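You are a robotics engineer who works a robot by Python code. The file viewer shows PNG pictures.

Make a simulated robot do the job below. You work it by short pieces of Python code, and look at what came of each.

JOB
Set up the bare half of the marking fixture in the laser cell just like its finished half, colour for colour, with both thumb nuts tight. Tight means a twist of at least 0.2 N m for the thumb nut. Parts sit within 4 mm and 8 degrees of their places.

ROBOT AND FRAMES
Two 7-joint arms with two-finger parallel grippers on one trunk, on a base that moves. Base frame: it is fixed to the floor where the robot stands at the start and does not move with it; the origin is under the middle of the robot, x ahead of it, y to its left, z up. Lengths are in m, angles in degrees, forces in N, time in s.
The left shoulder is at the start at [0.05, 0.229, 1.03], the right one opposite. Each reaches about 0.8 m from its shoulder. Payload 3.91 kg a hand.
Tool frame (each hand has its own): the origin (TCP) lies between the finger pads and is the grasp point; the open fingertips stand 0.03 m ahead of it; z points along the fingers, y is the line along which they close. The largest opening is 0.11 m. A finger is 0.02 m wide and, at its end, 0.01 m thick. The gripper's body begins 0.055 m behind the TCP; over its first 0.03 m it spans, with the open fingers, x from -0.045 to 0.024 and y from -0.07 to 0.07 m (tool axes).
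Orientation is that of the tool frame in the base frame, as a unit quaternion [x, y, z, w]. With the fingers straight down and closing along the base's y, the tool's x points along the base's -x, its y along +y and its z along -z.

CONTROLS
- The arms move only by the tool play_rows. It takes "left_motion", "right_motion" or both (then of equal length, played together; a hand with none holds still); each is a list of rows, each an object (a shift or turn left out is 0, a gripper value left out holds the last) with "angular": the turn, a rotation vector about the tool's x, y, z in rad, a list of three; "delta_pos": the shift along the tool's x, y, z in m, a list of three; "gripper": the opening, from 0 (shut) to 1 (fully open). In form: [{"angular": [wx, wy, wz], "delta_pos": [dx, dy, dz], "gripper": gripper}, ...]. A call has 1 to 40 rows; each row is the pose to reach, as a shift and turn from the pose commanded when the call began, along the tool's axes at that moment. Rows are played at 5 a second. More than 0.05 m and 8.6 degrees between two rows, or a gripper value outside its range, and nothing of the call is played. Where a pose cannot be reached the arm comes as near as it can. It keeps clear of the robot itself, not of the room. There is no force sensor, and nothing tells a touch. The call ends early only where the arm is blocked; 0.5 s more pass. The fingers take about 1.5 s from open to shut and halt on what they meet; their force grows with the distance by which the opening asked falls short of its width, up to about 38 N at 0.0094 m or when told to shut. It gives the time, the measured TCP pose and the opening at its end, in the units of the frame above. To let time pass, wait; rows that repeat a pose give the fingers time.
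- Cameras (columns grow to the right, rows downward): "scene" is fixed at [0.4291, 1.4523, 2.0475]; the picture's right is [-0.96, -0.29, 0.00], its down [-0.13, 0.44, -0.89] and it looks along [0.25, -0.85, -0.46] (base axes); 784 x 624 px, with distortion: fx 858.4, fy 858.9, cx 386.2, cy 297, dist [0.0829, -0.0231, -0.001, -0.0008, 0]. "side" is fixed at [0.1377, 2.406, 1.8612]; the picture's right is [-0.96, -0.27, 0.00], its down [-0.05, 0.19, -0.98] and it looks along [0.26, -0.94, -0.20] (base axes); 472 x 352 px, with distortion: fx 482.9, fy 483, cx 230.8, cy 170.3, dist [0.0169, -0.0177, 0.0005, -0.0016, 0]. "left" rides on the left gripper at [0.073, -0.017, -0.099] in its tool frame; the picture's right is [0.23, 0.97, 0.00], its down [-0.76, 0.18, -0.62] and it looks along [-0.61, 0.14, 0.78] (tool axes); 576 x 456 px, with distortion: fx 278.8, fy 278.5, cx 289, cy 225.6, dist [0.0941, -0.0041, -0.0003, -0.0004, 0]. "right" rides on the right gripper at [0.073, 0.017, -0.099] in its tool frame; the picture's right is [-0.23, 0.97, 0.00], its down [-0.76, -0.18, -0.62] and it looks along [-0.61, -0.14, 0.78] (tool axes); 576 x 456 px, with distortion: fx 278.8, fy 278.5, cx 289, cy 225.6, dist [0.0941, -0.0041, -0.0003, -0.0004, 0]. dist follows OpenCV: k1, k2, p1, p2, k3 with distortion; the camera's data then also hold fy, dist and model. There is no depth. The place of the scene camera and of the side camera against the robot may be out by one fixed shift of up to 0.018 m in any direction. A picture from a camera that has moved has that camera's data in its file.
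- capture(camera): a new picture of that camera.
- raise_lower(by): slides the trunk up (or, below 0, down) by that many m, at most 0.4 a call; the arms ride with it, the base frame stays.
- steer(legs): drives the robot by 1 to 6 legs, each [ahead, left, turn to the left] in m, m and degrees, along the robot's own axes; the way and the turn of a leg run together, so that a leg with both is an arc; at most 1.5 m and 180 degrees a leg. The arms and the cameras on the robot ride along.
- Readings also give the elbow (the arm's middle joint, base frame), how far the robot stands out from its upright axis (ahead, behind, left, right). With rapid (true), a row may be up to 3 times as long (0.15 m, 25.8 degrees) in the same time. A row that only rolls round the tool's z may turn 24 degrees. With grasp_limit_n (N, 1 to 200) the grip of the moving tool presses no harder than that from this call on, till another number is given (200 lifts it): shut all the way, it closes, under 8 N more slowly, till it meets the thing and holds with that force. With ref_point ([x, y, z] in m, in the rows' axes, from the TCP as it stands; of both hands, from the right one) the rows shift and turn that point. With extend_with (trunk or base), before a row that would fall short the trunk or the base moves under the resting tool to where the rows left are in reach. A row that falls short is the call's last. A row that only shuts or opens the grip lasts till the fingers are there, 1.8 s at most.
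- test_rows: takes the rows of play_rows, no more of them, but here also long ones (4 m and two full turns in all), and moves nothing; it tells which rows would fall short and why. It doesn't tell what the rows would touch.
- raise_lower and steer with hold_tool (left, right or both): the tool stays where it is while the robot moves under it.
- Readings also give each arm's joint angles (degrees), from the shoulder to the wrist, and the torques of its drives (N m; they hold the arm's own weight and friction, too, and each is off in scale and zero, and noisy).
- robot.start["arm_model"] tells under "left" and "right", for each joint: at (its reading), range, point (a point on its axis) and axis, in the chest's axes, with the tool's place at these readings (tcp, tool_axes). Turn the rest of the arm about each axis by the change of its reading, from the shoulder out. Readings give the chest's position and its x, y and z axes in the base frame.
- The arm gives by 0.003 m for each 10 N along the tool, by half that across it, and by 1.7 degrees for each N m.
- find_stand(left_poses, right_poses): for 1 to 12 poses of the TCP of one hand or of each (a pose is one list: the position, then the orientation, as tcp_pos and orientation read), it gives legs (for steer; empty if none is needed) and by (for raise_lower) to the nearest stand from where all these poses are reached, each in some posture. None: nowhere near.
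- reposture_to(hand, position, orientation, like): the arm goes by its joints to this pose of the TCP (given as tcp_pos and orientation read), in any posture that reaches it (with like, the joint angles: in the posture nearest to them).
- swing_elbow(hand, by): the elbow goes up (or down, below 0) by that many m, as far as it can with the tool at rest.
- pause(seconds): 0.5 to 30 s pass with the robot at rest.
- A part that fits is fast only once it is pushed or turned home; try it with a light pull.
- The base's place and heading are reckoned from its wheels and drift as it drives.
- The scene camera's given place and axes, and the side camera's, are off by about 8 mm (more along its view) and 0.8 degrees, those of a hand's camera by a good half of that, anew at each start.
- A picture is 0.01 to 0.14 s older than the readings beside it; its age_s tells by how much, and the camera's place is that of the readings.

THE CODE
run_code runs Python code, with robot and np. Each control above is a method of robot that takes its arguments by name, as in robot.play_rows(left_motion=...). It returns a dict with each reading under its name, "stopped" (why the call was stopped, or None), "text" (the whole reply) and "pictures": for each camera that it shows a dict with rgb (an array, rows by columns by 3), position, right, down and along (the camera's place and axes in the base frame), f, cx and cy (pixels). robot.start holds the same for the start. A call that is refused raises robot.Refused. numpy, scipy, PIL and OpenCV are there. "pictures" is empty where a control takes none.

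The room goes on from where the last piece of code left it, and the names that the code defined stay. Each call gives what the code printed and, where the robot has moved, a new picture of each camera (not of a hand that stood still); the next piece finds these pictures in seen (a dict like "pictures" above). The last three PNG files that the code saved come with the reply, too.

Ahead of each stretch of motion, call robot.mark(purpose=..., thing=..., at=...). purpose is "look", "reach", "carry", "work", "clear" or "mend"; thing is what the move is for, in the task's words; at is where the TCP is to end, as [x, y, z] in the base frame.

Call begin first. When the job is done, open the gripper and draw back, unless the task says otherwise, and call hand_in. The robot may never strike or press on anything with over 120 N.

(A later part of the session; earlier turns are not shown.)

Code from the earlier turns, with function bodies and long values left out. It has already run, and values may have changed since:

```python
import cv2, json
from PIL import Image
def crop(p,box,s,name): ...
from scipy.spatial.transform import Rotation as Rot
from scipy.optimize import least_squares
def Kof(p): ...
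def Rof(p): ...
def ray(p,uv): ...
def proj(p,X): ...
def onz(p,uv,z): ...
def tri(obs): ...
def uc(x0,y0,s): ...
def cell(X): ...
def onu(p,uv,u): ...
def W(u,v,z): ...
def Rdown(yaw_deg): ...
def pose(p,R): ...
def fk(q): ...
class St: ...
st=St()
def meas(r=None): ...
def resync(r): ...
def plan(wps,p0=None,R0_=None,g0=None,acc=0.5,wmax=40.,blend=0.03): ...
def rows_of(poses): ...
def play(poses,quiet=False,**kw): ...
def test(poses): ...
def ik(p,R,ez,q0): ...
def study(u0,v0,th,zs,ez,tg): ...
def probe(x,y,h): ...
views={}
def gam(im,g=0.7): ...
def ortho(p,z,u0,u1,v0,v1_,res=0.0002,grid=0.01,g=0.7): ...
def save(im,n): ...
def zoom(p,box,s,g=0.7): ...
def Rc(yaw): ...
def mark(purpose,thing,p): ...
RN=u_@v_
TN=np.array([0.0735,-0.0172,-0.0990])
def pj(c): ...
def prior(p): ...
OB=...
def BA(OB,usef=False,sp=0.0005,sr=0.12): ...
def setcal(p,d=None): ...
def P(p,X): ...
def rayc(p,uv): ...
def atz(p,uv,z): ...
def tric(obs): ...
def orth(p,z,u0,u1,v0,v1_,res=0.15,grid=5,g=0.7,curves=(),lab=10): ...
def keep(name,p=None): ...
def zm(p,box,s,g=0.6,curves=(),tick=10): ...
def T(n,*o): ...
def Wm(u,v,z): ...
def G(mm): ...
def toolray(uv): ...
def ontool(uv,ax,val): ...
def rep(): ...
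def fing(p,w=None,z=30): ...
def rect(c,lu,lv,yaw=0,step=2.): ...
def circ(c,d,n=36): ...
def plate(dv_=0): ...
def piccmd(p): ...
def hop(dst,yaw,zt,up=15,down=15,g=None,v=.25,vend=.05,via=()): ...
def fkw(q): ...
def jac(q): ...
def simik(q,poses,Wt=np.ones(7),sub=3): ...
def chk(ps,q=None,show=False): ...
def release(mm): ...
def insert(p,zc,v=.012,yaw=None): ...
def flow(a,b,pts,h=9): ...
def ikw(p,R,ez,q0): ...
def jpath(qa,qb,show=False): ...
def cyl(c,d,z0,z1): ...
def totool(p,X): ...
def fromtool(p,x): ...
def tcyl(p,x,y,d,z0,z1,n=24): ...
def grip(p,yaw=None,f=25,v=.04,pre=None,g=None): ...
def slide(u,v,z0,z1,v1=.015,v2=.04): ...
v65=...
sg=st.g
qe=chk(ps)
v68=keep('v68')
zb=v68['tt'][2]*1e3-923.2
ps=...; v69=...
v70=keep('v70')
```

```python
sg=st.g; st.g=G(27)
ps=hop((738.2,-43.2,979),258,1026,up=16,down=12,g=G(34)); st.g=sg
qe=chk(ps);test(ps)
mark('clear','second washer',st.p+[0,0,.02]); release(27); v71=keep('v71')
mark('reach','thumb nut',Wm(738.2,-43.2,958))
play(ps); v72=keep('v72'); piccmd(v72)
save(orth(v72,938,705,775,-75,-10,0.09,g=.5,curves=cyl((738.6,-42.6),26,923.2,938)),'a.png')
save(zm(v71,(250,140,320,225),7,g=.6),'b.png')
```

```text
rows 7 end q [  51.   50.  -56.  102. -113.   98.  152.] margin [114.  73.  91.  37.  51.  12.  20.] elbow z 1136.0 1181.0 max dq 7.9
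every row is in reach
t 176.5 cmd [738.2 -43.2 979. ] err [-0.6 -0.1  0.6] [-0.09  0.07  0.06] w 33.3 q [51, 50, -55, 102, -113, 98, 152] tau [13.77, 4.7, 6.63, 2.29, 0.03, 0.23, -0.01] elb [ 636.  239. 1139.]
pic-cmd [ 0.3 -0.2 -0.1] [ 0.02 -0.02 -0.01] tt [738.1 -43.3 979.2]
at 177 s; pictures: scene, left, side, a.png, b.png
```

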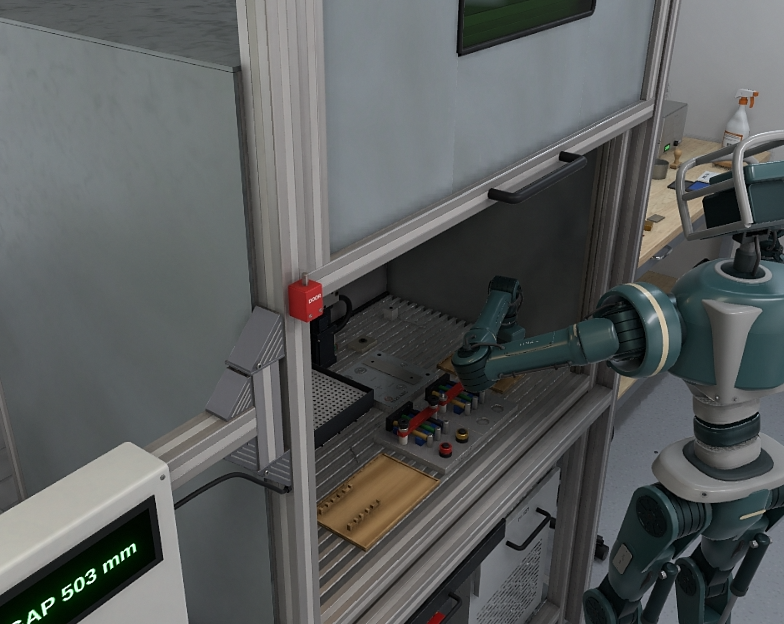

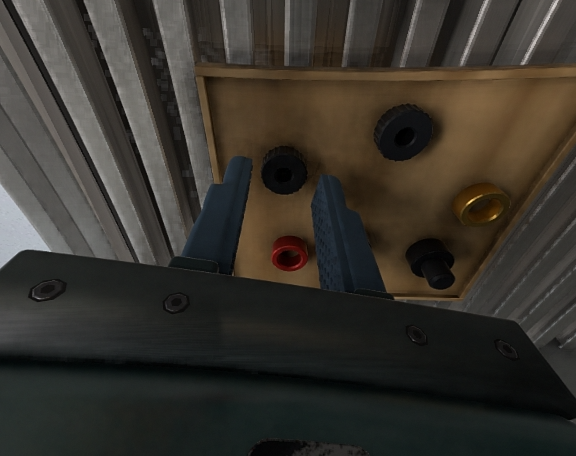

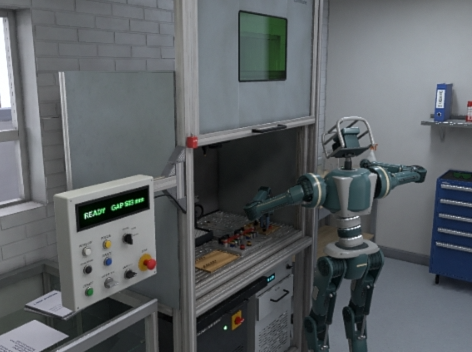

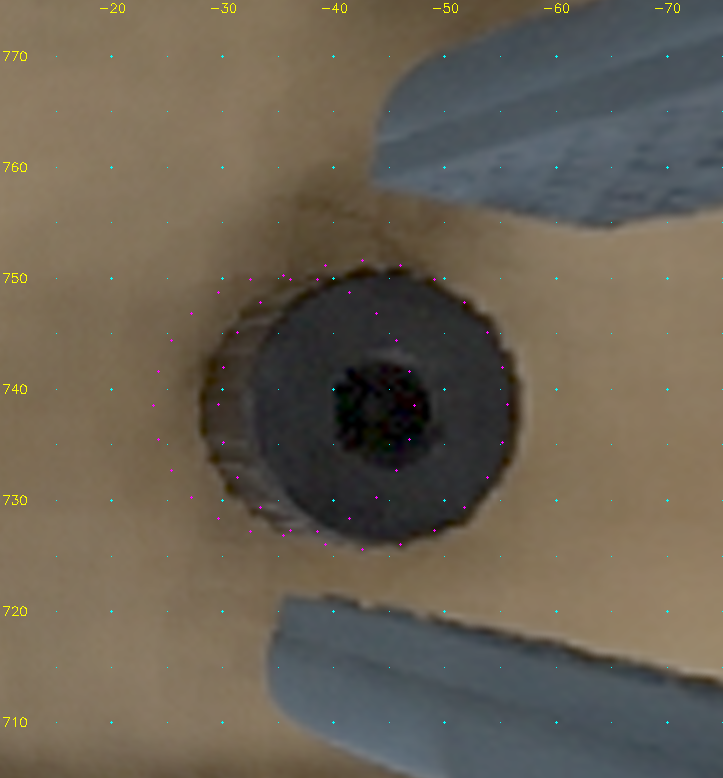

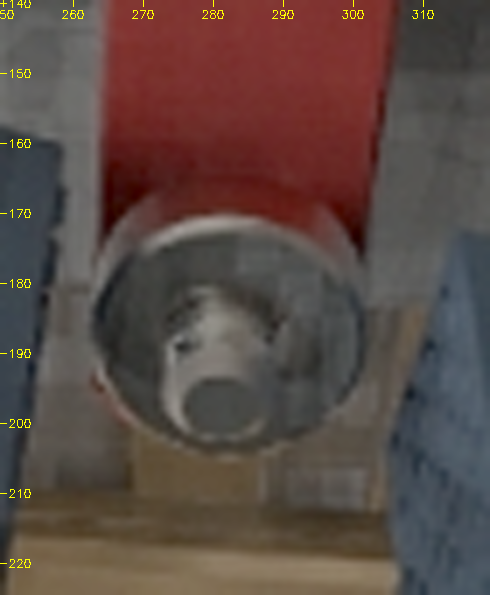

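```python
RD={'w1':[('v30',929.2,779.0,-62.6),('v33',929.2,780.7,-60.7),('v50',929.2,778.6,-59.6),('v54',929.2,779.6,-59.5),('v45',929.2,782.0,-59.6),('v63',931.2,779.6,-60.0)],
'w2':[('v33',931.2,783.7,-141.3),('v45',931.2,783.8,-141.5),('v54',931.2,783.8,-141.0),('v67',931.2,783.0,-142.9)],
'n2':[('v30',936,736.7,-45.2),('v33',936,738.8,-43.3),('v50',936,736.7,-42.4),('v54',936,737.7,-41.7),('v45',936,740.3,-42.2),('v72',938,738.3,-44.5)],
'n1':[('v30',936,796.6,-23.4),('v33',936,798.9,-21.4),('v50',936,796.6,-20.3),('v45',936,800.4,-20.2)],
's2':[('v30',947.2,832.3,-11.3),('v33',947.2,833.0,-12.6),('v35',947.2,833.7,-12.4),('v40',947.2,833.7,-14.0),('v50',945.8,832.8,-11.6)],
's1':[('v33',947.2,820.9,-70.3),('v35',947.2,821.5,-70.0),('v40',947.2,821.3,-72.2),('v41',947.2,821.1,-72.3),('v54',945.8,821.8,-70.1)]}
def fitcirc(p,z,c,r,sign=0,win=1.8,it=3,g=.6):
    c=np.array(c,float); im=cv2.GaussianBlur(gam(p['rgb'],g).astype(np.float32),(0,0),.5)
    for k in range(it):
        t=np.linspace(0,2*np.pi,72,endpoint=False); d=np.c_[np.cos(t),np.sin(t)]; s=np.arange(-win,win+.01,.1)
        Q=c+d[:,None]*(r+s)[None,:,None]; uv=P(p,np.concatenate([Q,np.full(Q.shape[:2]+(1,),z)],-1)/1e3).astype(np.float32)
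        I=cv2.remap(im,uv[...,0],uv[...,1],cv2.INTER_CUBIC,borderValue=np.nan); Gd=np.gradient(I,axis=1)
        Sg=np.linalg.norm(Gd,axis=2) if sign==0 else sign*Gd.sum(2)
        ok=np.isfinite(Sg).all(1); j=np.nan_to_num(Sg).argmax(1); ok&=(j>0)&(j<len(s)-1)
        pts=(c+d*(r+s[j])[:,None])[ok]
        if ok.sum()<25: return None
        o=least_squares(lambda x:np.linalg.norm(pts-x[:2],axis=1)-x[2],[*c,r],loss='cauchy',f_scale=.15); c=o.x[:2]; r=o.x[2]; win=max(win*.7,.9)
    return c,r,(np.abs(o.fun)<.25).sum()
FE={'redR':((744,-113.5),934,12.3,['v33','v50','v54','v63','v64','v67','v68','v72']),'goldR':((857.5,-68),934,12.3,['v33','v35','v40','v50','v54','v63','v64','v72']),
'pk1':((846,-114),953,6.2,['v35','v40','v41','v54','v55','v67','v68']),'pk2':((785.5,-103.5),953,6.2,['v33','v54','v55','v63','v64','v67','v68'])}
for k,(c,z,r_,vs) in FE.items():
    save(np.hstack([orth(views[n],z,c[0]-17,c[0]+17,c[1]-17,c[1]+17,0.16,g=.5) for n in vs]),k+'.png')
ims=[np.array(Image.open(k+'.png')) for k in FE]; Wd=max(i.shape[1] for i in ims)
save(np.vstack([np.pad(i,((0,0),(0,Wd-i.shape[1]),(0,0))) for i in ims]),'a.png')
import os
for k in FE: os.remove(k+'.png')
```

```text
at 177 s; pictures: a.png
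```

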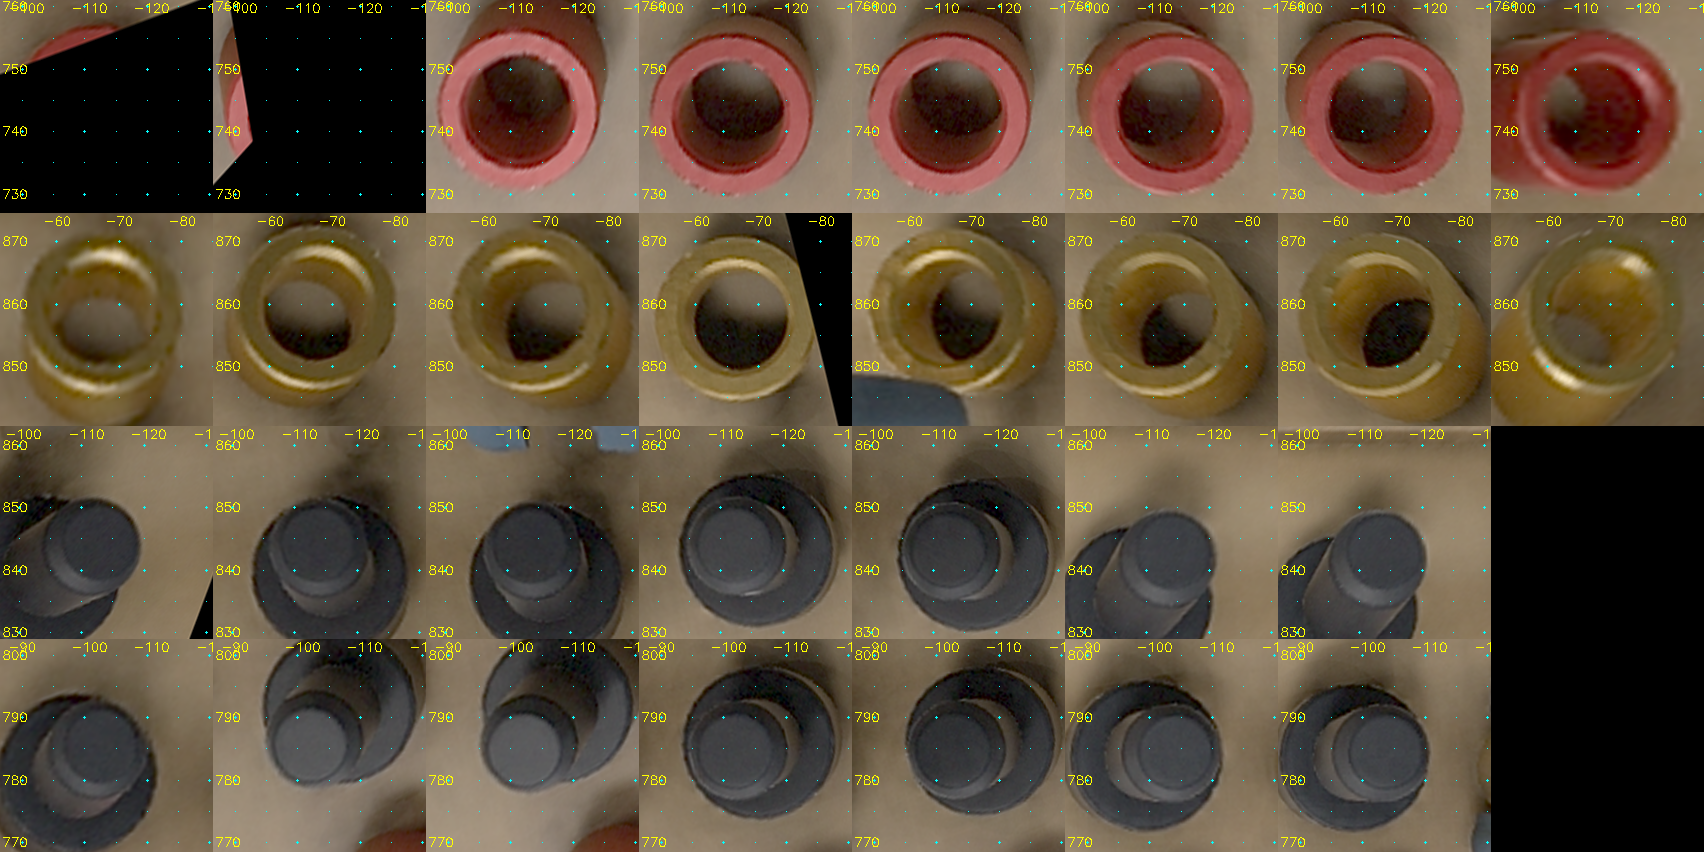

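```python
RD['rr']=[('v54',934,743.4,-111.1),('v63',934,742.6,-111.2),('v64',934,742.6,-112.0),('v67',934,742.9,-113.9),('v68',934,742.9,-113.6),('v72',934,743.4,-114.3)]
RD['gr']=[('v33',934,859.1,-67.5),('v35',934,859.0,-67.6),('v40',934,859.6,-67.5),('v50',934,858.2,-66.5),('v54',934,859.8,-66.8),('v63',934,859.5,-65.7),('v64',934,859.5,-66.2),('v72',934,859.6,-69.4)]
RD['k1']=[('v35',953,844.8,-113.0),('v40',953,844.6,-114.8),('v41',953,844.3,-114.4),('v54',953,843.5,-111.7),('v55',953,843.3,-112.4),('v67',953,843.0,-114.4),('v68',953,843.0,-114.1)]
RD['k2']=[('v33',953,786.0,-103.0),('v54',953,785.4,-101.7),('v55',953,784.9,-102.2),('v63',953,784.7,-102.0),('v64',953,784.7,-102.3),('v67',953,784.7,-104.3),('v68',953,784.7,-104.3)]
RD['vbFL']=[('v20',950,780.6,156.2),('v25',950,780.4,157.0),('v30',950,780.7,155.7),('v13',932.7,786.2,174.3),('v11',932.7,786.0,173.5)]
RD['vbFR']=[('v20',950,780.8,70.8),('v25',950,780.5,71.0),('v30',950,780.8,70.6),('v13',932.7,786.4,76.2),('v11',932.7,786.3,76.5),('v60',950,781.0,71.0),('v16',932.7,775.3,74.8)]
RD['vbBR']=[('v20',950,796.4,70.8),('v25',950,796.2,71.0),('v30',950,796.4,70.6),('v13',932.7,804.2,76.2),('v60',950,796.4,71.0),('v16',932.7,793.0,74.9),('v34',932.7,807.2,67.2)]
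RD['phL']=[('v47',932.7,665.3,146.2),('v7',932.7,0,0)][:1]
del RD['phL']
OB2={k:dict(v) for k,v in OB.items()}
for k,L in RD.items():
    for n,z,u,v in L: OB2.setdefault(n,{})[k]=tuple(P(views[n],np.array([u,v,z])/1e3))
for usef in (False,True):
    m2,dv2,PX2,D2=BA(OB2,usef)
print({k:(PX2[k]*1e3).round(1).tolist() for k in list(RD)+['divF','divB','stud','nutR','gold','red','P1']})
print(max((abs(x),n,k) for n in D2 for k in D2[n] for x in D2[n][k]))
MR2=RN@Rot.from_rotvec(m2[:3]).as_matrix(); MT2=TN+m2[3:]
for X in [(0,0,20),(0,0,34),(0,0,50)]:
    uv=pj((np.array(X)/1e3-MT2)@MR2); print(X,uv,ontool(uv,2,X[2]))
```

```text
mount deg [-0.44  0.35  0.12] mm [-0.4   2.23  0.  ] sd [0.12 0.09 0.09] [0.34 0.29 3.99] cost 70.72849485053656
v1 [ 0.04  0.03 -0.05] [ 0.07 -0.24  0.2 ]
v2 [ 0.01 -0.03  0.03] [-0.01  0.17 -0.17]
v3 [-0.01  0.03  0.06] [-0.06  0.08  0.12]
v4 [-0.01 -0.04 -0.05] [ 0.   -0.02 -0.15]
v30 [ 0.02 -0.02 -0.01] [0.02 0.27 0.66]
v33 [-0.05 -0.03  0.03] [-0.04 -0.17  0.13]
v50 [-0.02  0.    0.03] [ 0.32 -0.29  0.27]
v54 [0.08 0.02 0.11] [-0.67 -0.34  0.27]
v45 [-0.03  0.02  0.04] [-0.43 -0.3  -0.04]
v63 [-0.03  0.07  0.03] [-0.    0.02 -0.75]
v67 [ 0.04 -0.01 -0.01] [ 0.05 -0.04  0.22]
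v72 [0.02 0.   0.03] [-0.2  -0.06 -0.06]
v35 [-0.02 -0.04 -0.08] [ 0.   -0.37  0.37]
v40 [-0.03 -0.03 -0.04] [ 0.02  0.76 -0.39]
v41 [-0.01 -0.03 -0.04] [ 0.28  0.81 -0.3 ]
v64 [ 0.02  0.08 -0.04] [ 0.02  0.65 -0.7 ]
v68 [-0.01 -0.02 -0.02] [ 0.03 -0.28  0.28]
v55 [-0.01  0.01  0.01] [-0.11  0.08  0.28]
v20 [-0.   -0.   -0.02] [-0.05  0.18  0.18]
v25 [ 0.01  0.01 -0.  ] [ 0.05 -0.31 -0.35]
v13 [-0.02  0.   -0.  ] [ 0.06 -0.35 -0.14]
v11 [-0.01  0.   -0.03] [ 0.05 -0.78 -0.07]
v60 [ 0.02 -0.02  0.02] [0.3  0.39 0.16]
v16 [ 0.01 -0.01  0.  ] [ 0.29  0.17 -0.08]
v34 [0.03 0.02 0.  ] [-0.1   0.18 -0.09]
mount deg [-0.42  0.38  0.08] mm [-0.63  2.25  2.92] sd [0.12 0.09 0.09] [0.33 0.28 0.56] cost 77.40481858187118
v1 [ 0.04  0.03 -0.05] [ 0.04 -0.19  0.21]
v2 [ 0.01 -0.03  0.02] [ 0.01  0.15 -0.17]
v3 [-0.01  0.03  0.05] [-0.03  0.06  0.13]
v4 [-0.01 -0.04 -0.05] [-0.02 -0.02 -0.16]
v30 [ 0.01 -0.02  0.  ] [0.06 0.33 0.71]
v33 [-0.06 -0.02  0.03] [-0.13 -0.19  0.11]
v50 [-0.03  0.    0.03] [ 0.34 -0.37  0.26]
v54 [0.07 0.02 0.11] [-0.62 -0.4   0.26]
v45 [-0.04  0.02  0.04] [-0.42 -0.31 -0.04]
v63 [-0.03  0.07  0.03] [ 0.07 -0.07 -0.76]
v67 [ 0.04 -0.01 -0.01] [0.11 0.14 0.21]
v72 [0.01 0.   0.03] [-0.18  0.02 -0.06]
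v35 [-0.02 -0.04 -0.09] [-0.16 -0.37  0.38]
v40 [-0.03 -0.02 -0.04] [-0.08  0.83 -0.41]
v41 [-0.01 -0.03 -0.04] [ 0.17  0.89 -0.32]
v64 [ 0.02  0.08 -0.04] [ 0.1   0.55 -0.7 ]
v68 [-0.   -0.02 -0.02] [ 0.09 -0.09  0.29]
v55 [-0.01  0.01  0.01] [-0.06  0.02  0.28]
v20 [-0.   -0.   -0.02] [-0.05  0.19  0.19]
v25 [ 0.01  0.01 -0.  ] [ 0.04 -0.35 -0.34]
v13 [-0.03  0.    0.  ] [ 0.13 -0.42 -0.11]
v11 [-0.01 -0.   -0.03] [ 0.11 -0.86 -0.05]
v60 [ 0.02 -0.03  0.02] [0.31 0.34 0.15]
v16 [ 0.01 -0.01 -0.  ] [ 0.22  0.15 -0.06]
v34 [ 0.02  0.02 -0.  ] [-0.14  0.13 -0.11]
{'w1': [779.7, -61.1, 931.9], 'w2': [783.1, -142.1, 931.8], 'n2': [738.1, -43.8, 938.6], 'n1': [797.6, -22.1, 938.8], 's2': [833.1, -12.6, 946.7], 's1': [820.8, -70.8, 946.4], 'rr': [743.4, -112.5, 936.0], 'gr': [858.5, -67.8, 936.1], 'k1': [843.2, -113.4, 954.3], 'k2': [784.9, -103.2, 954.6], 'vbFL': [781.3, 156.6, 950.6], 'vbFR': [781.3, 70.7, 950.6], 'vbBR': [796.9, 70.7, 950.5], 'divF': [637.0, 189.4, 933.7], 'divB': [825.2, 189.0, 934.1], 'stud': [759.1, 170.3, 982.1], 'nutR': [758.1, 207.5, 990.5], 'gold': [664.6, 232.7, 955.5], 'red': [664.5, 297.1, 956.0], 'P1': [707.1, 234.7, 963.5]}
(1.5, 'v40', 'k1')
(0, 0, 20) [282.7516 194.3545] [-0.2891 -0.0896 20.    ]
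(0, 0, 34) [283.0398 179.9593] [-0.3081 -0.069  34.    ]
(0, 0, 50) [283.3189 165.833 ] [-0.3138 -0.0488 50.    ]
at 177 s; pictures: none, as the robot has not moved
```

```python
MR,MT=MR2,MT2
for n in views: setcal(views[n],dv2.get(n))
ZP=933.6; ZT=924.1
c,r_,k=fitcirc(v72,938.0,(738.1,-43.8),4.3,sign=1,g=.5); print('bore',c,r_,k,'tcp',v72['tt']*1e3)
d=PX2['n2'][:2]*1e3-v72['tt'][:2]*1e3; print(d)
tg_=cell(st.p)[:2]*1e3+d
mark('reach','thumb nut',Wm(tg_[0],tg_[1],959))
grip((tg_[0],tg_[1],958.8),258,f=25,pre=974); v73=keep('v73'); piccmd(v73)
zn=v73['tt'][2]*1e3-ZT; print('bottom in tool',zn)
save(zm(v73,(245,135,325,225),9,g=.45,curves=tcyl(v73,0,0,24.8,zn-14.5,zn-2)+tcyl(v73,0,0,9,zn-13.7,zn-13.7)),'a.png')
```

```text
bore [737.9528 -43.8347] 4.496580143702003 38 tcp [737.9391 -43.2856 979.0954]
[ 0.1821 -0.5566]
t 178.3 cmd [738.4 -43.8 958.8] err [0.3 0.4 0.7] [-0.09  0.07  0.06] w 25.3 q [49, 49, -56, 101, -115, 95, 151] tau [12.96, 5.98, 6.39, 2.19, 0.07, -0.04, -0.09] elb [ 636.  234. 1131.]
pic-cmd [-1.1 -1.3  0. ] [-0.03  0.04 -0.08] tt [738.1 -44.1 959. ]
bottom in tool 34.946801548776875
at 178 s; pictures: scene, left, side, a.png
```

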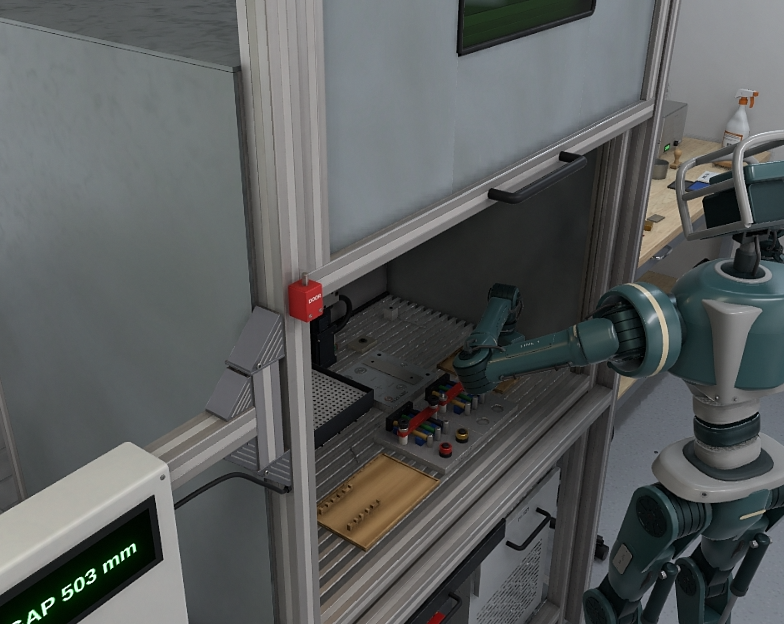

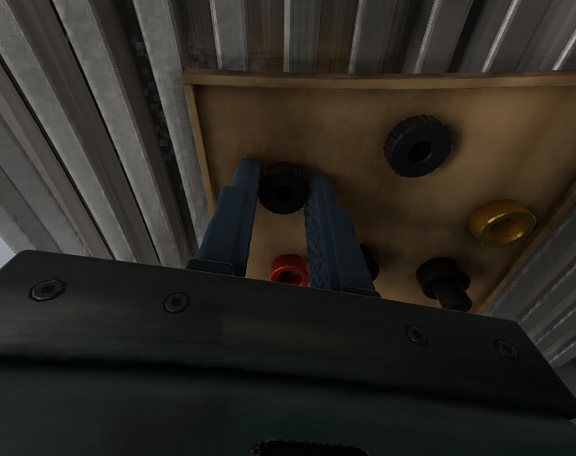

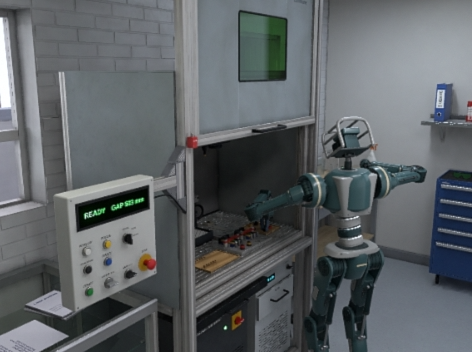

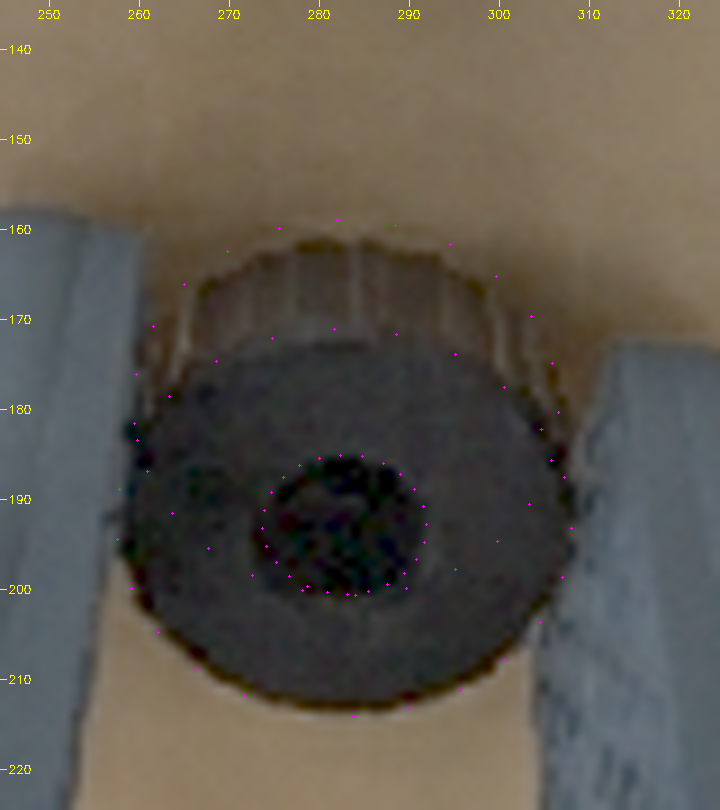

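```python
ps=hop((758.7,57.9,1021.5),280,1030,up=35,down=4,vend=.03); chk(ps);test(ps)
mark('carry','thumb nut',Wm(758.7,57.9,1016))
play(ps); v74=keep('v74'); piccmd(v74)
save(np.hstack([zm(p,(250,130,320,220),8,g=.5,curves=tcyl(p,0,0,24.8,zn-14.5,zn-2)+[circ((758.9,58.1,z),20) for z in (967.4,975)]*(p is v74)) for p in (v73,v74)]),'b.png')
save(orth(v74,967.4,700,825,25,135,0.12,g=.55,curves=[circ((758.9,58.1,967.4),20),circ((758.9,58.1,975),20),rect((758.9,114.1,967.4),20,136),rect((789,113.8,950.6),16,86),rect((729,113.8,950.6),16,86)]),'a.png')
```

```text
rows 8 end q [  47.   66.  -47.  107. -104.   97.  164.] margin [113.  72.  91.  37.  50.  11.   8.] elbow z 1131.0 1179.0 max dq 6.4
every row is in reach
t 180.3 cmd [ 758.7   57.9 1021.5] err [-0.6  0.6 -0.4] [ 0.06  0.1  -0.04] w 25.3 q [46, 67, -46, 107, -104, 97, 164] tau [10.66, 7.69, 6.51, 1.55, -0.09, 0.16, -0.09] elb [ 607.  315. 1181.]
pic-cmd [-0.4  0.2 -2.1] [ 0.03 -0.07 -0.09] tt [ 758.3   58.2 1020.7]
at 180 s; pictures: scene, left, side, b.png, a.png
```

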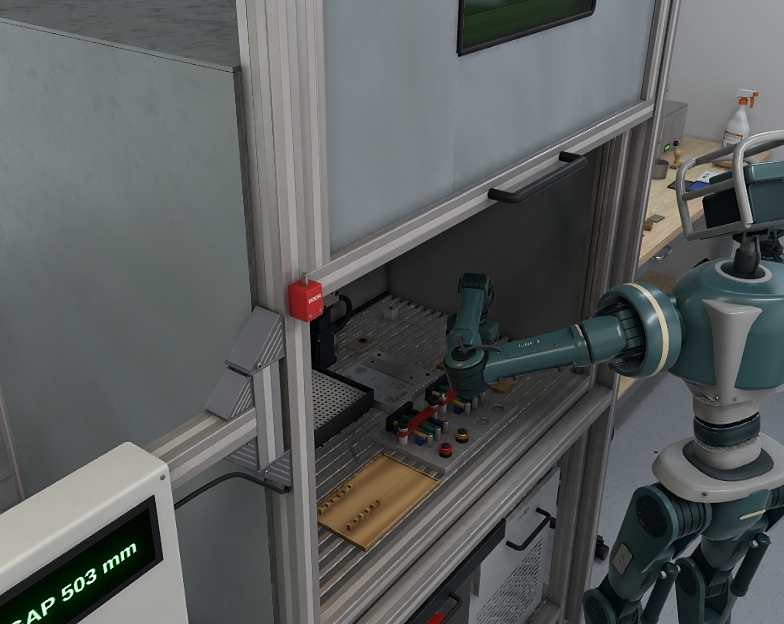

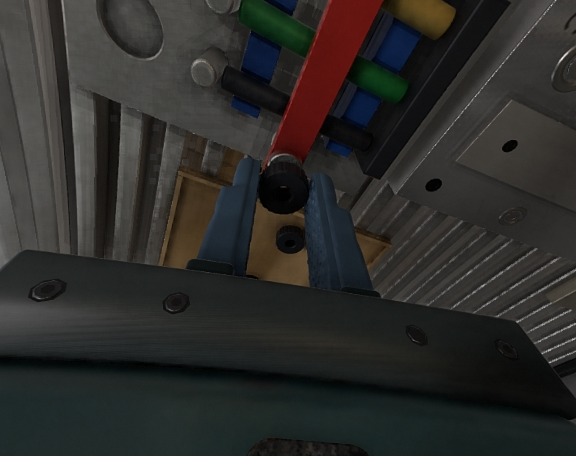

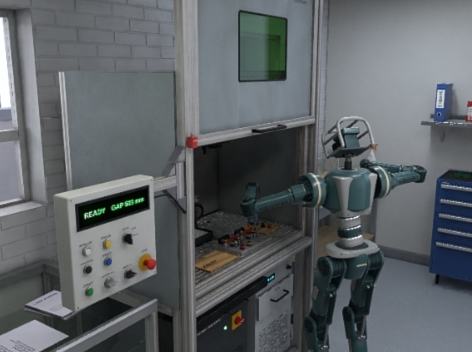

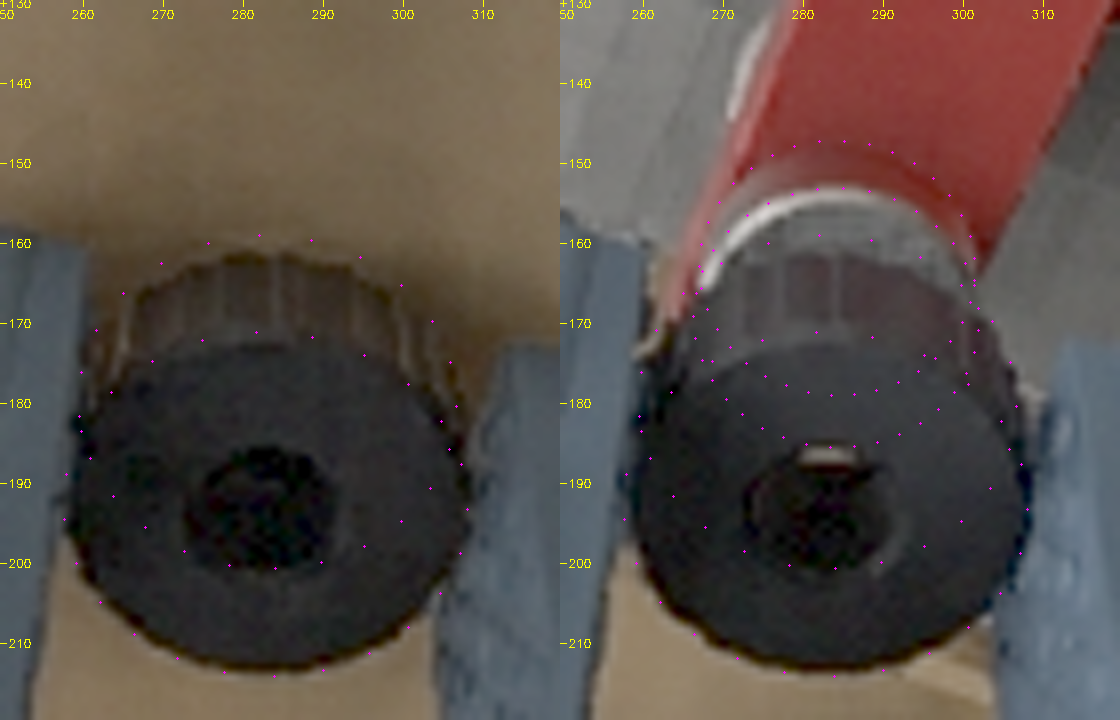

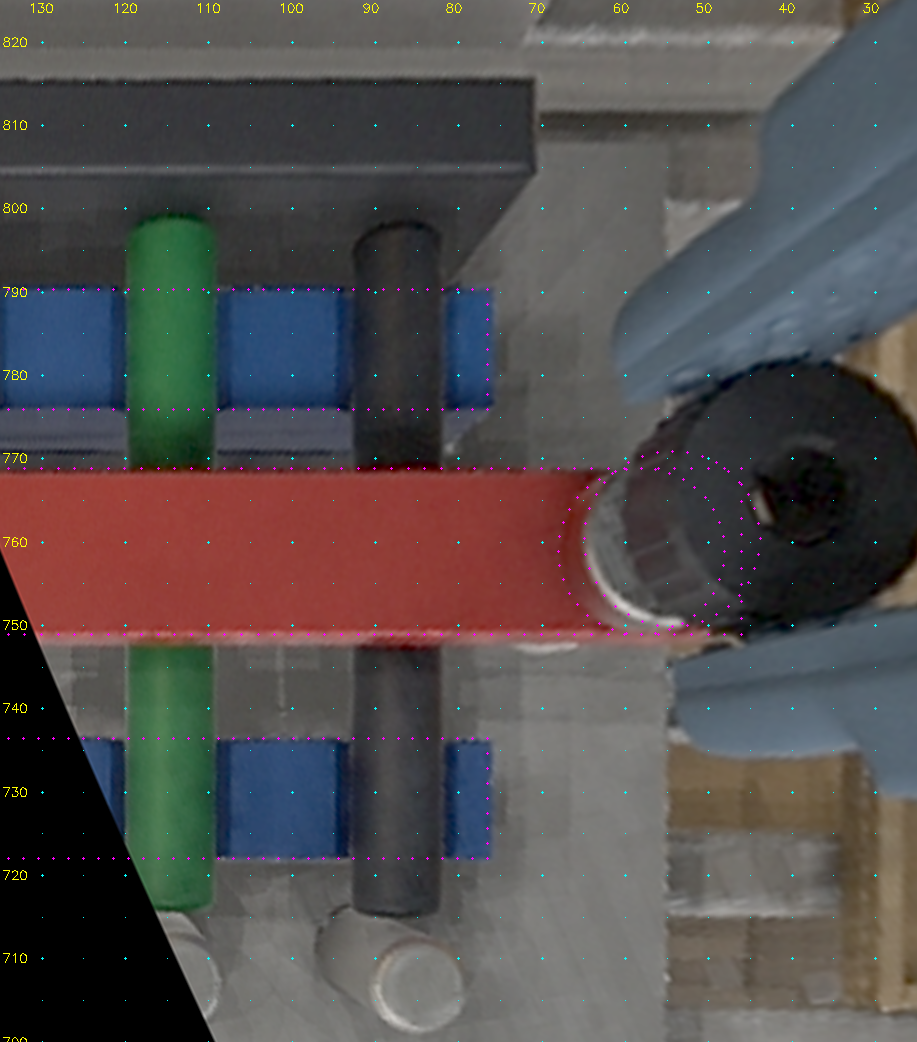

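```python
mark('carry','thumb nut',Wm(759.1,57.6,1013))
play(plan([dict(p=Wm(759.1,57.6,1019),v=.01,b=.001),dict(p=Wm(759.1,57.6,1013),v=.008)])); v75=keep('v75'); piccmd(v75)
def zest(r=None):
    r=r or st.last; f=fkw(r['left_joint angles'])[0]
    return round(r['left_tcp_pos'][2]*1e3,1),round(f[2]*1e3+(r['chest position'][2]-1.2605)*1e3-1.0,1)
print(zest())
save(np.hstack([zm(p,(250,130,320,220),7,g=.5,curves=tcyl(p,0,0,24.8,zn-14.5,zn-14.5)) for p in (v74,v75)]),'b.png')
```

```text
t 181.7 cmd [ 759.1   57.6 1013. ] err [-1.1 -0.5  2.6] [ 0.06  0.1  -0.04] w 25.3 q [46, 66, -46, 107, -105, 96, 163] tau [9.81, 6.21, 5.37, 1.34, -0.25, -0.61, -0.03] elb [ 607.  316. 1178.]
pic-cmd [-0.9 -1.3  1.9] [ 0.04 -0.   -0.12] tt [ 758.4   57.  1014.5]
(1015.6, np.float64(1013.9))
at 182 s; pictures: scene, left, side, b.png
```

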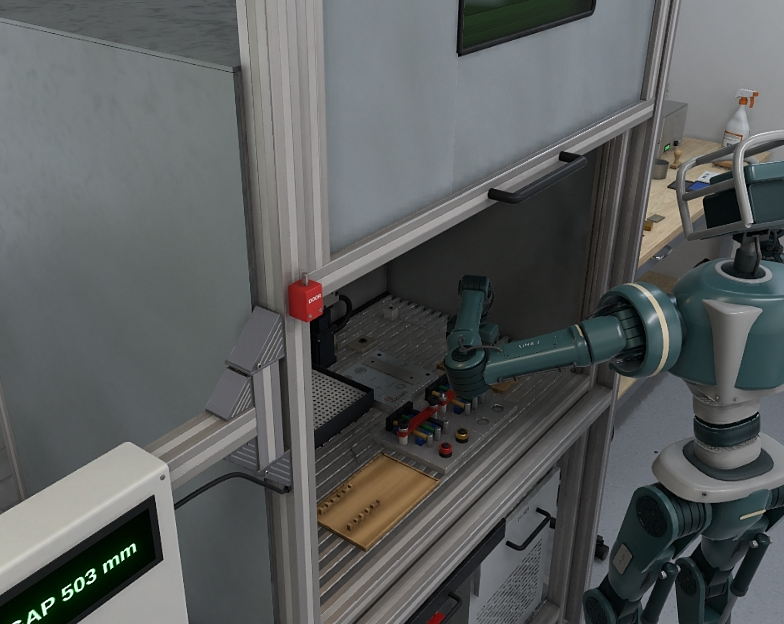

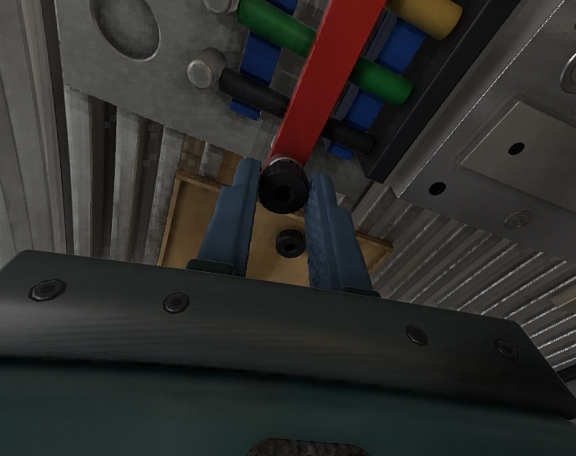

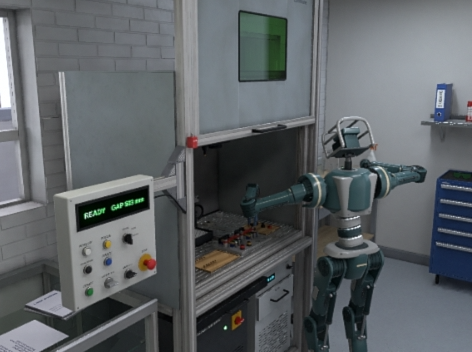

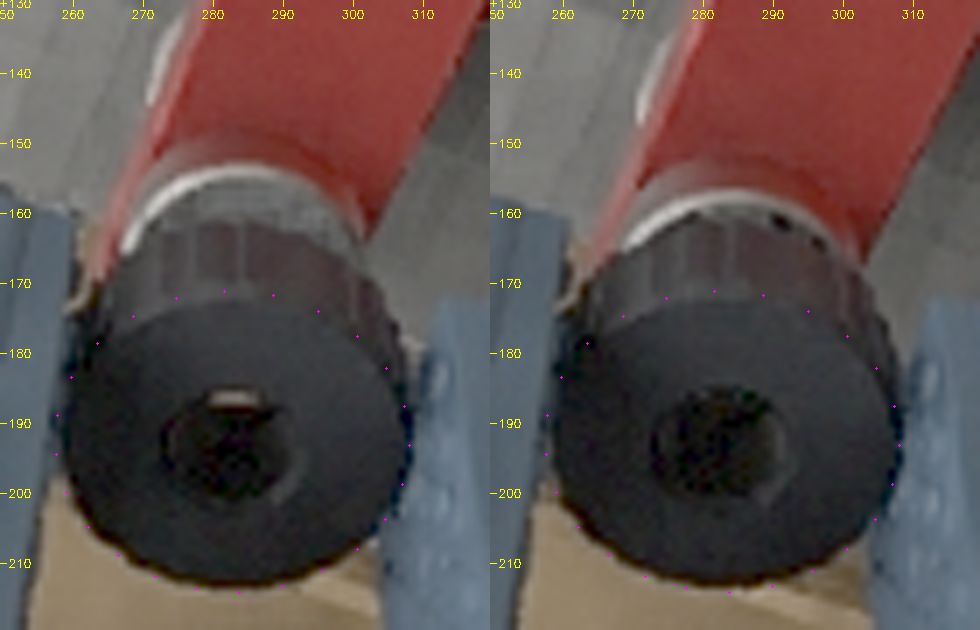

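```python
st.yaw=280.
def roll(to,step=20.,g=None,ease=True):
    d=to-st.yaw; n=max(1,int(np.ceil(abs(d)/step))); 
    w=np.ones(n+ (2 if ease and n>2 else 0))
    if ease and n>2: w[0]=w[-1]=.5
    ys=st.yaw+d*np.cumsum(w)/w.sum()
    return [(st.p.copy(),Rc(y),st.g if g is None else g) for y in ys]
def turn(to,**k):
    play(roll(to,**k)); st.yaw=to
mark('work','thumb nut',st.p)
turn(120); v76=keep('v76'); piccmd(v76); print(zest())
save(np.hstack([zm(p,(250,130,320,220),7,g=.5,curves=tcyl(p,0,0,24.8,zn-14.5,zn-14.5)) for p in (v75,v76)]),'b.png')
```

```text
t 184.1 cmd [ 759.1   57.6 1013. ] err [-0.  -0.1  2.1] [0.15 0.07 0.07] w 25.3 q [52, 68, -55, 106, -103, 93, 4] tau [11.05, 5.72, 6.17, 1.74, -0.13, -0.65, -0.14] elb [ 609.  318. 1194.]
pic-cmd [-0.6  0.1  1.2] [ 0.06 -0.05  0.05] tt [ 758.9   57.6 1014.1]
(1015.1, np.float64(1014.2))
at 184 s; pictures: scene, left, side, b.png
```

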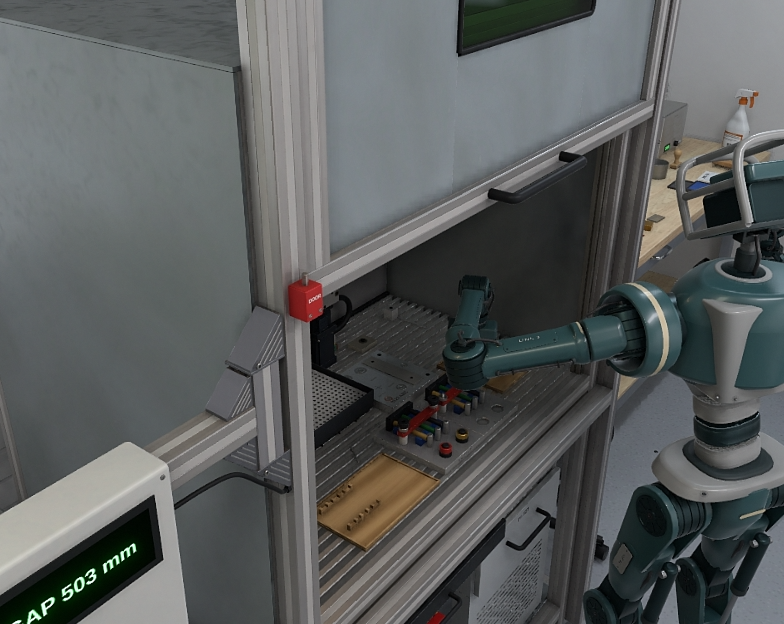

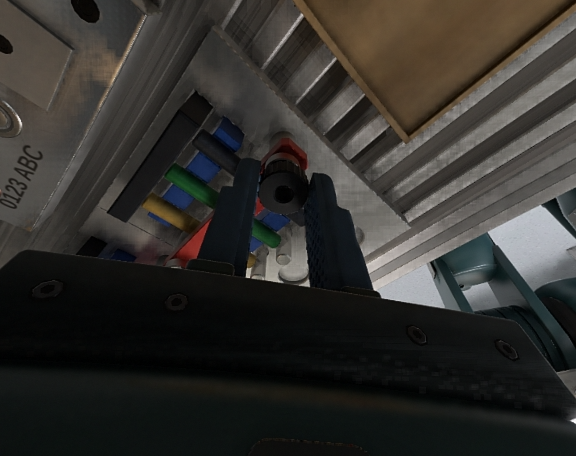

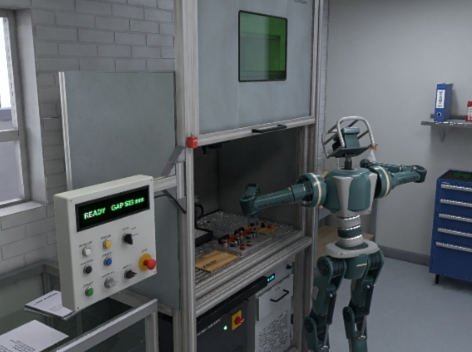

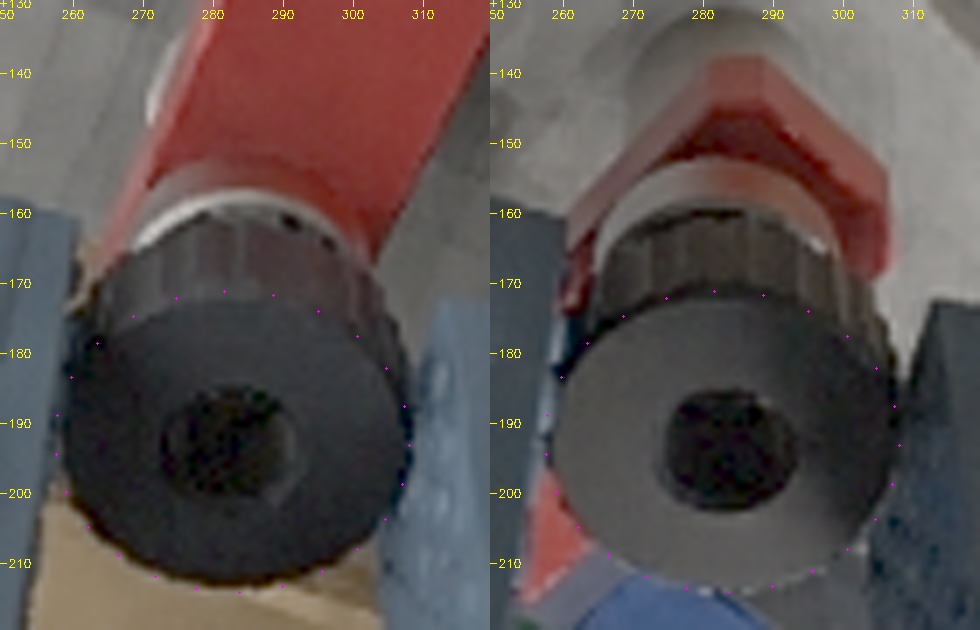

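```python
mark('work','thumb nut',st.p)
turn(-40); v77=keep('v77'); piccmd(v77); print(zest())
save(np.hstack([zm(p,(250,130,320,220),7,g=.5,curves=tcyl(p,0,0,24.8,zn-14.5,zn-14.5)) for p in (v75,v76,v77)]),'b.png')
save(orth(v77,967.4,700,825,25,175,0.14,g=.55,curves=[rect((758.9,114.1,967.4),20,136),rect((789,113.8,950.6),16,86),rect((729,113.8,950.6),16,86),rect((810.5,113.8,965),12,86)]),'a.png')
```

```text
t 186.4 cmd [ 759.1   57.6 1013. ] err [-0.1  0.1  1.6] [-0.02 -0.11 -0.35] w 25.3 q [56, 69, -60, 107, -102, 91, -156] tau [9.98, 6.12, 5.42, 1.4, 0.18, 0.29, -0.15] elb [ 612.  319. 1203.]
pic-cmd [-2.   0.6 -0.5] [-0.   0.1 -0.3] tt [ 758.4   57.8 1013.4]
(1014.6, np.float64(1013.6))
at 186 s; pictures: scene, left, side, b.png, a.png
```

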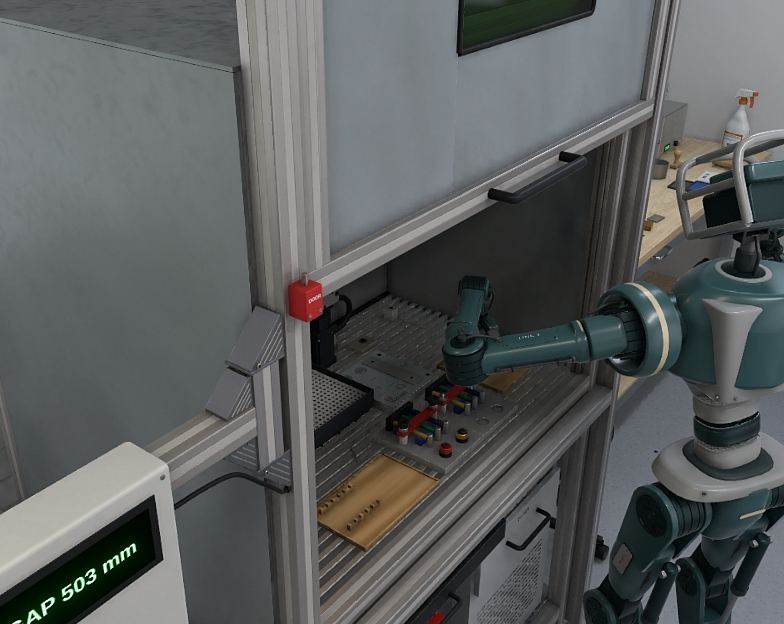

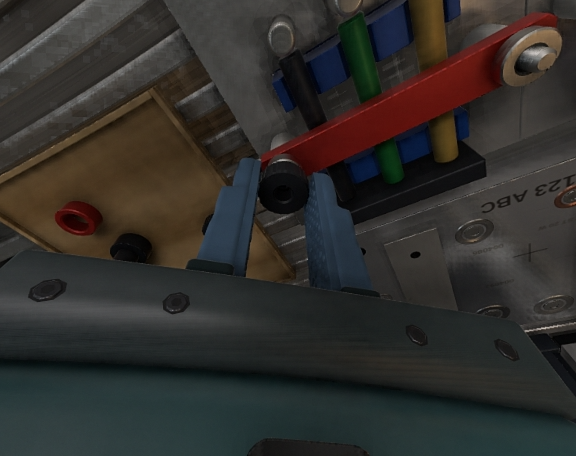

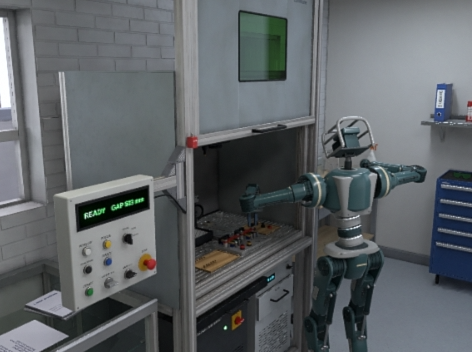

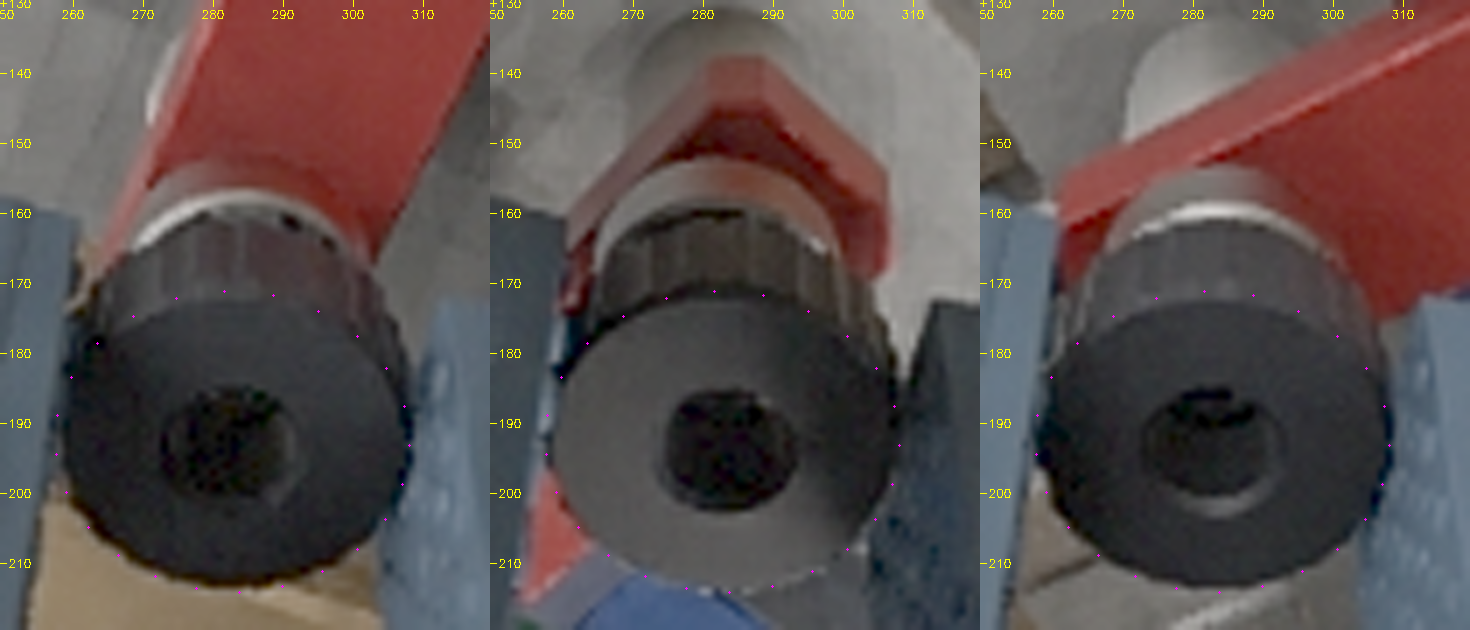

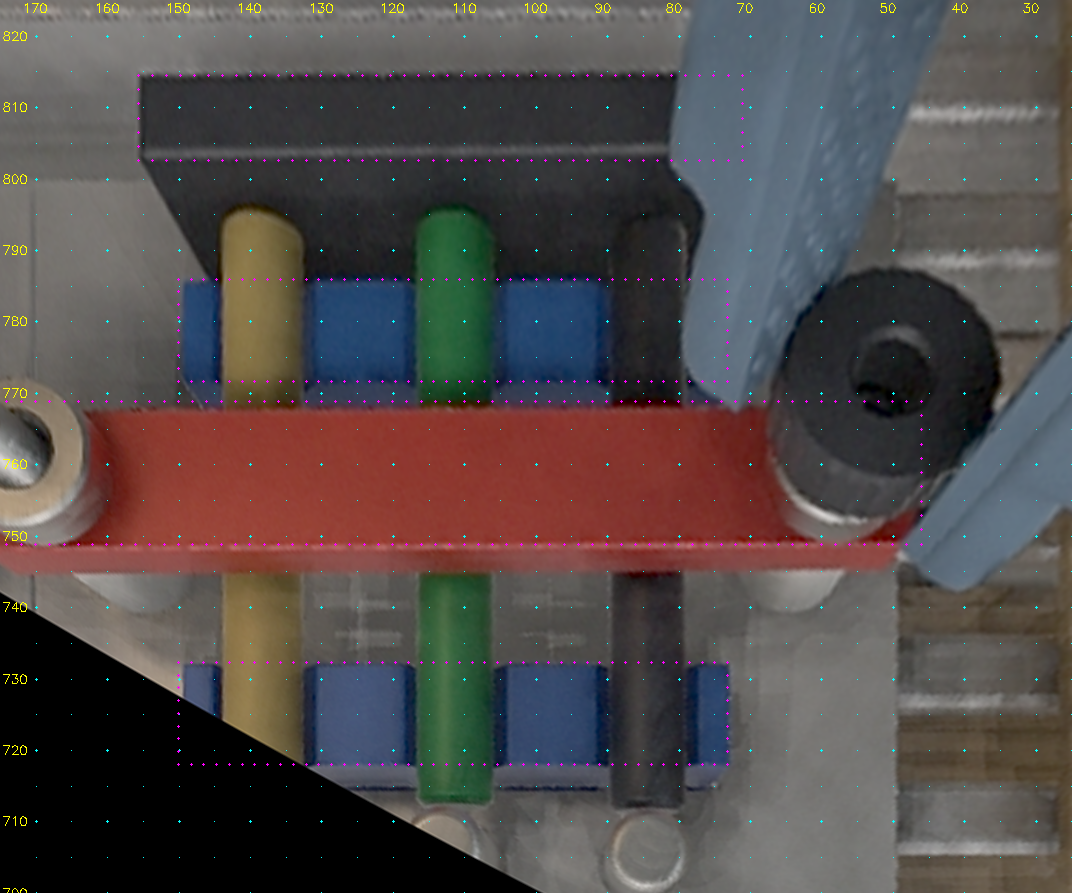

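```python
def cycle(y0,y1,dz,op=32,f=12,step=22.,pause_check=False):
    p=st.p+[0,0,dz/1e3]
    ps=[(st.p.copy(),st.R,G(op))]
    if dz: ps.append((p,st.R,G(op)))
    sp=st.p; st.p=p; ps+=roll(y0,step=step,g=G(op)); ya=st.yaw; st.yaw=y0
    ps.append((p,Rc(y0),0.0)); n1=len(ps)
    ps+=roll(y1,step=step,g=0.0); st.p=sp; st.yaw=ya
    if pause_check:
        play(ps[:n1],grasp_limit_n=f); k=keep('c%d'%len(views)); play(ps[n1:]); st.yaw=y1; return k
    play(ps,grasp_limit_n=f); st.yaw=y1
mark('work','thumb nut',st.p-[0,0,.001])
k0=cycle(280,-40,-0.8,pause_check=True); v78=keep('v78'); piccmd(v78); print(zest())
save(np.hstack([zm(p,(250,130,320,220),5,g=.5,curves=tcyl(p,0,0,24.8,zn-14.5,zn-14.5)) for p in (v75,k0,v77,v78)]),'b.png')
```

```text
t 191.6 cmd [ 759.1   57.6 1012.2] err [-0.8  0.7  0.9] [-0.1   0.06  0.12] w 25.3 q [46, 66, -47, 107, -105, 96, 164] tau [10.66, 9.21, 6.88, 2.0, -0.13, 0.03, 0.03] elb [ 605.  315. 1176.]
t 195.4 cmd [ 759.1   57.6 1012.2] err [-0.3  0.2 -1. ] [ 0.13  0.09 -0.25] w 25.2 q [56, 69, -60, 106, -102, 91, -156] tau [12.52, 7.07, 7.56, 1.37, -0.18, 0.12, -0.08] elb [ 612.  320. 1202.]
pic-cmd [-1.3 -0.8 -1.2] [ 0.07  0.2  -0.32] tt [ 758.6   57.4 1011.5]
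(1011.2, np.float64(1011.1))
at 195 s; pictures: scene, side, b.png
```

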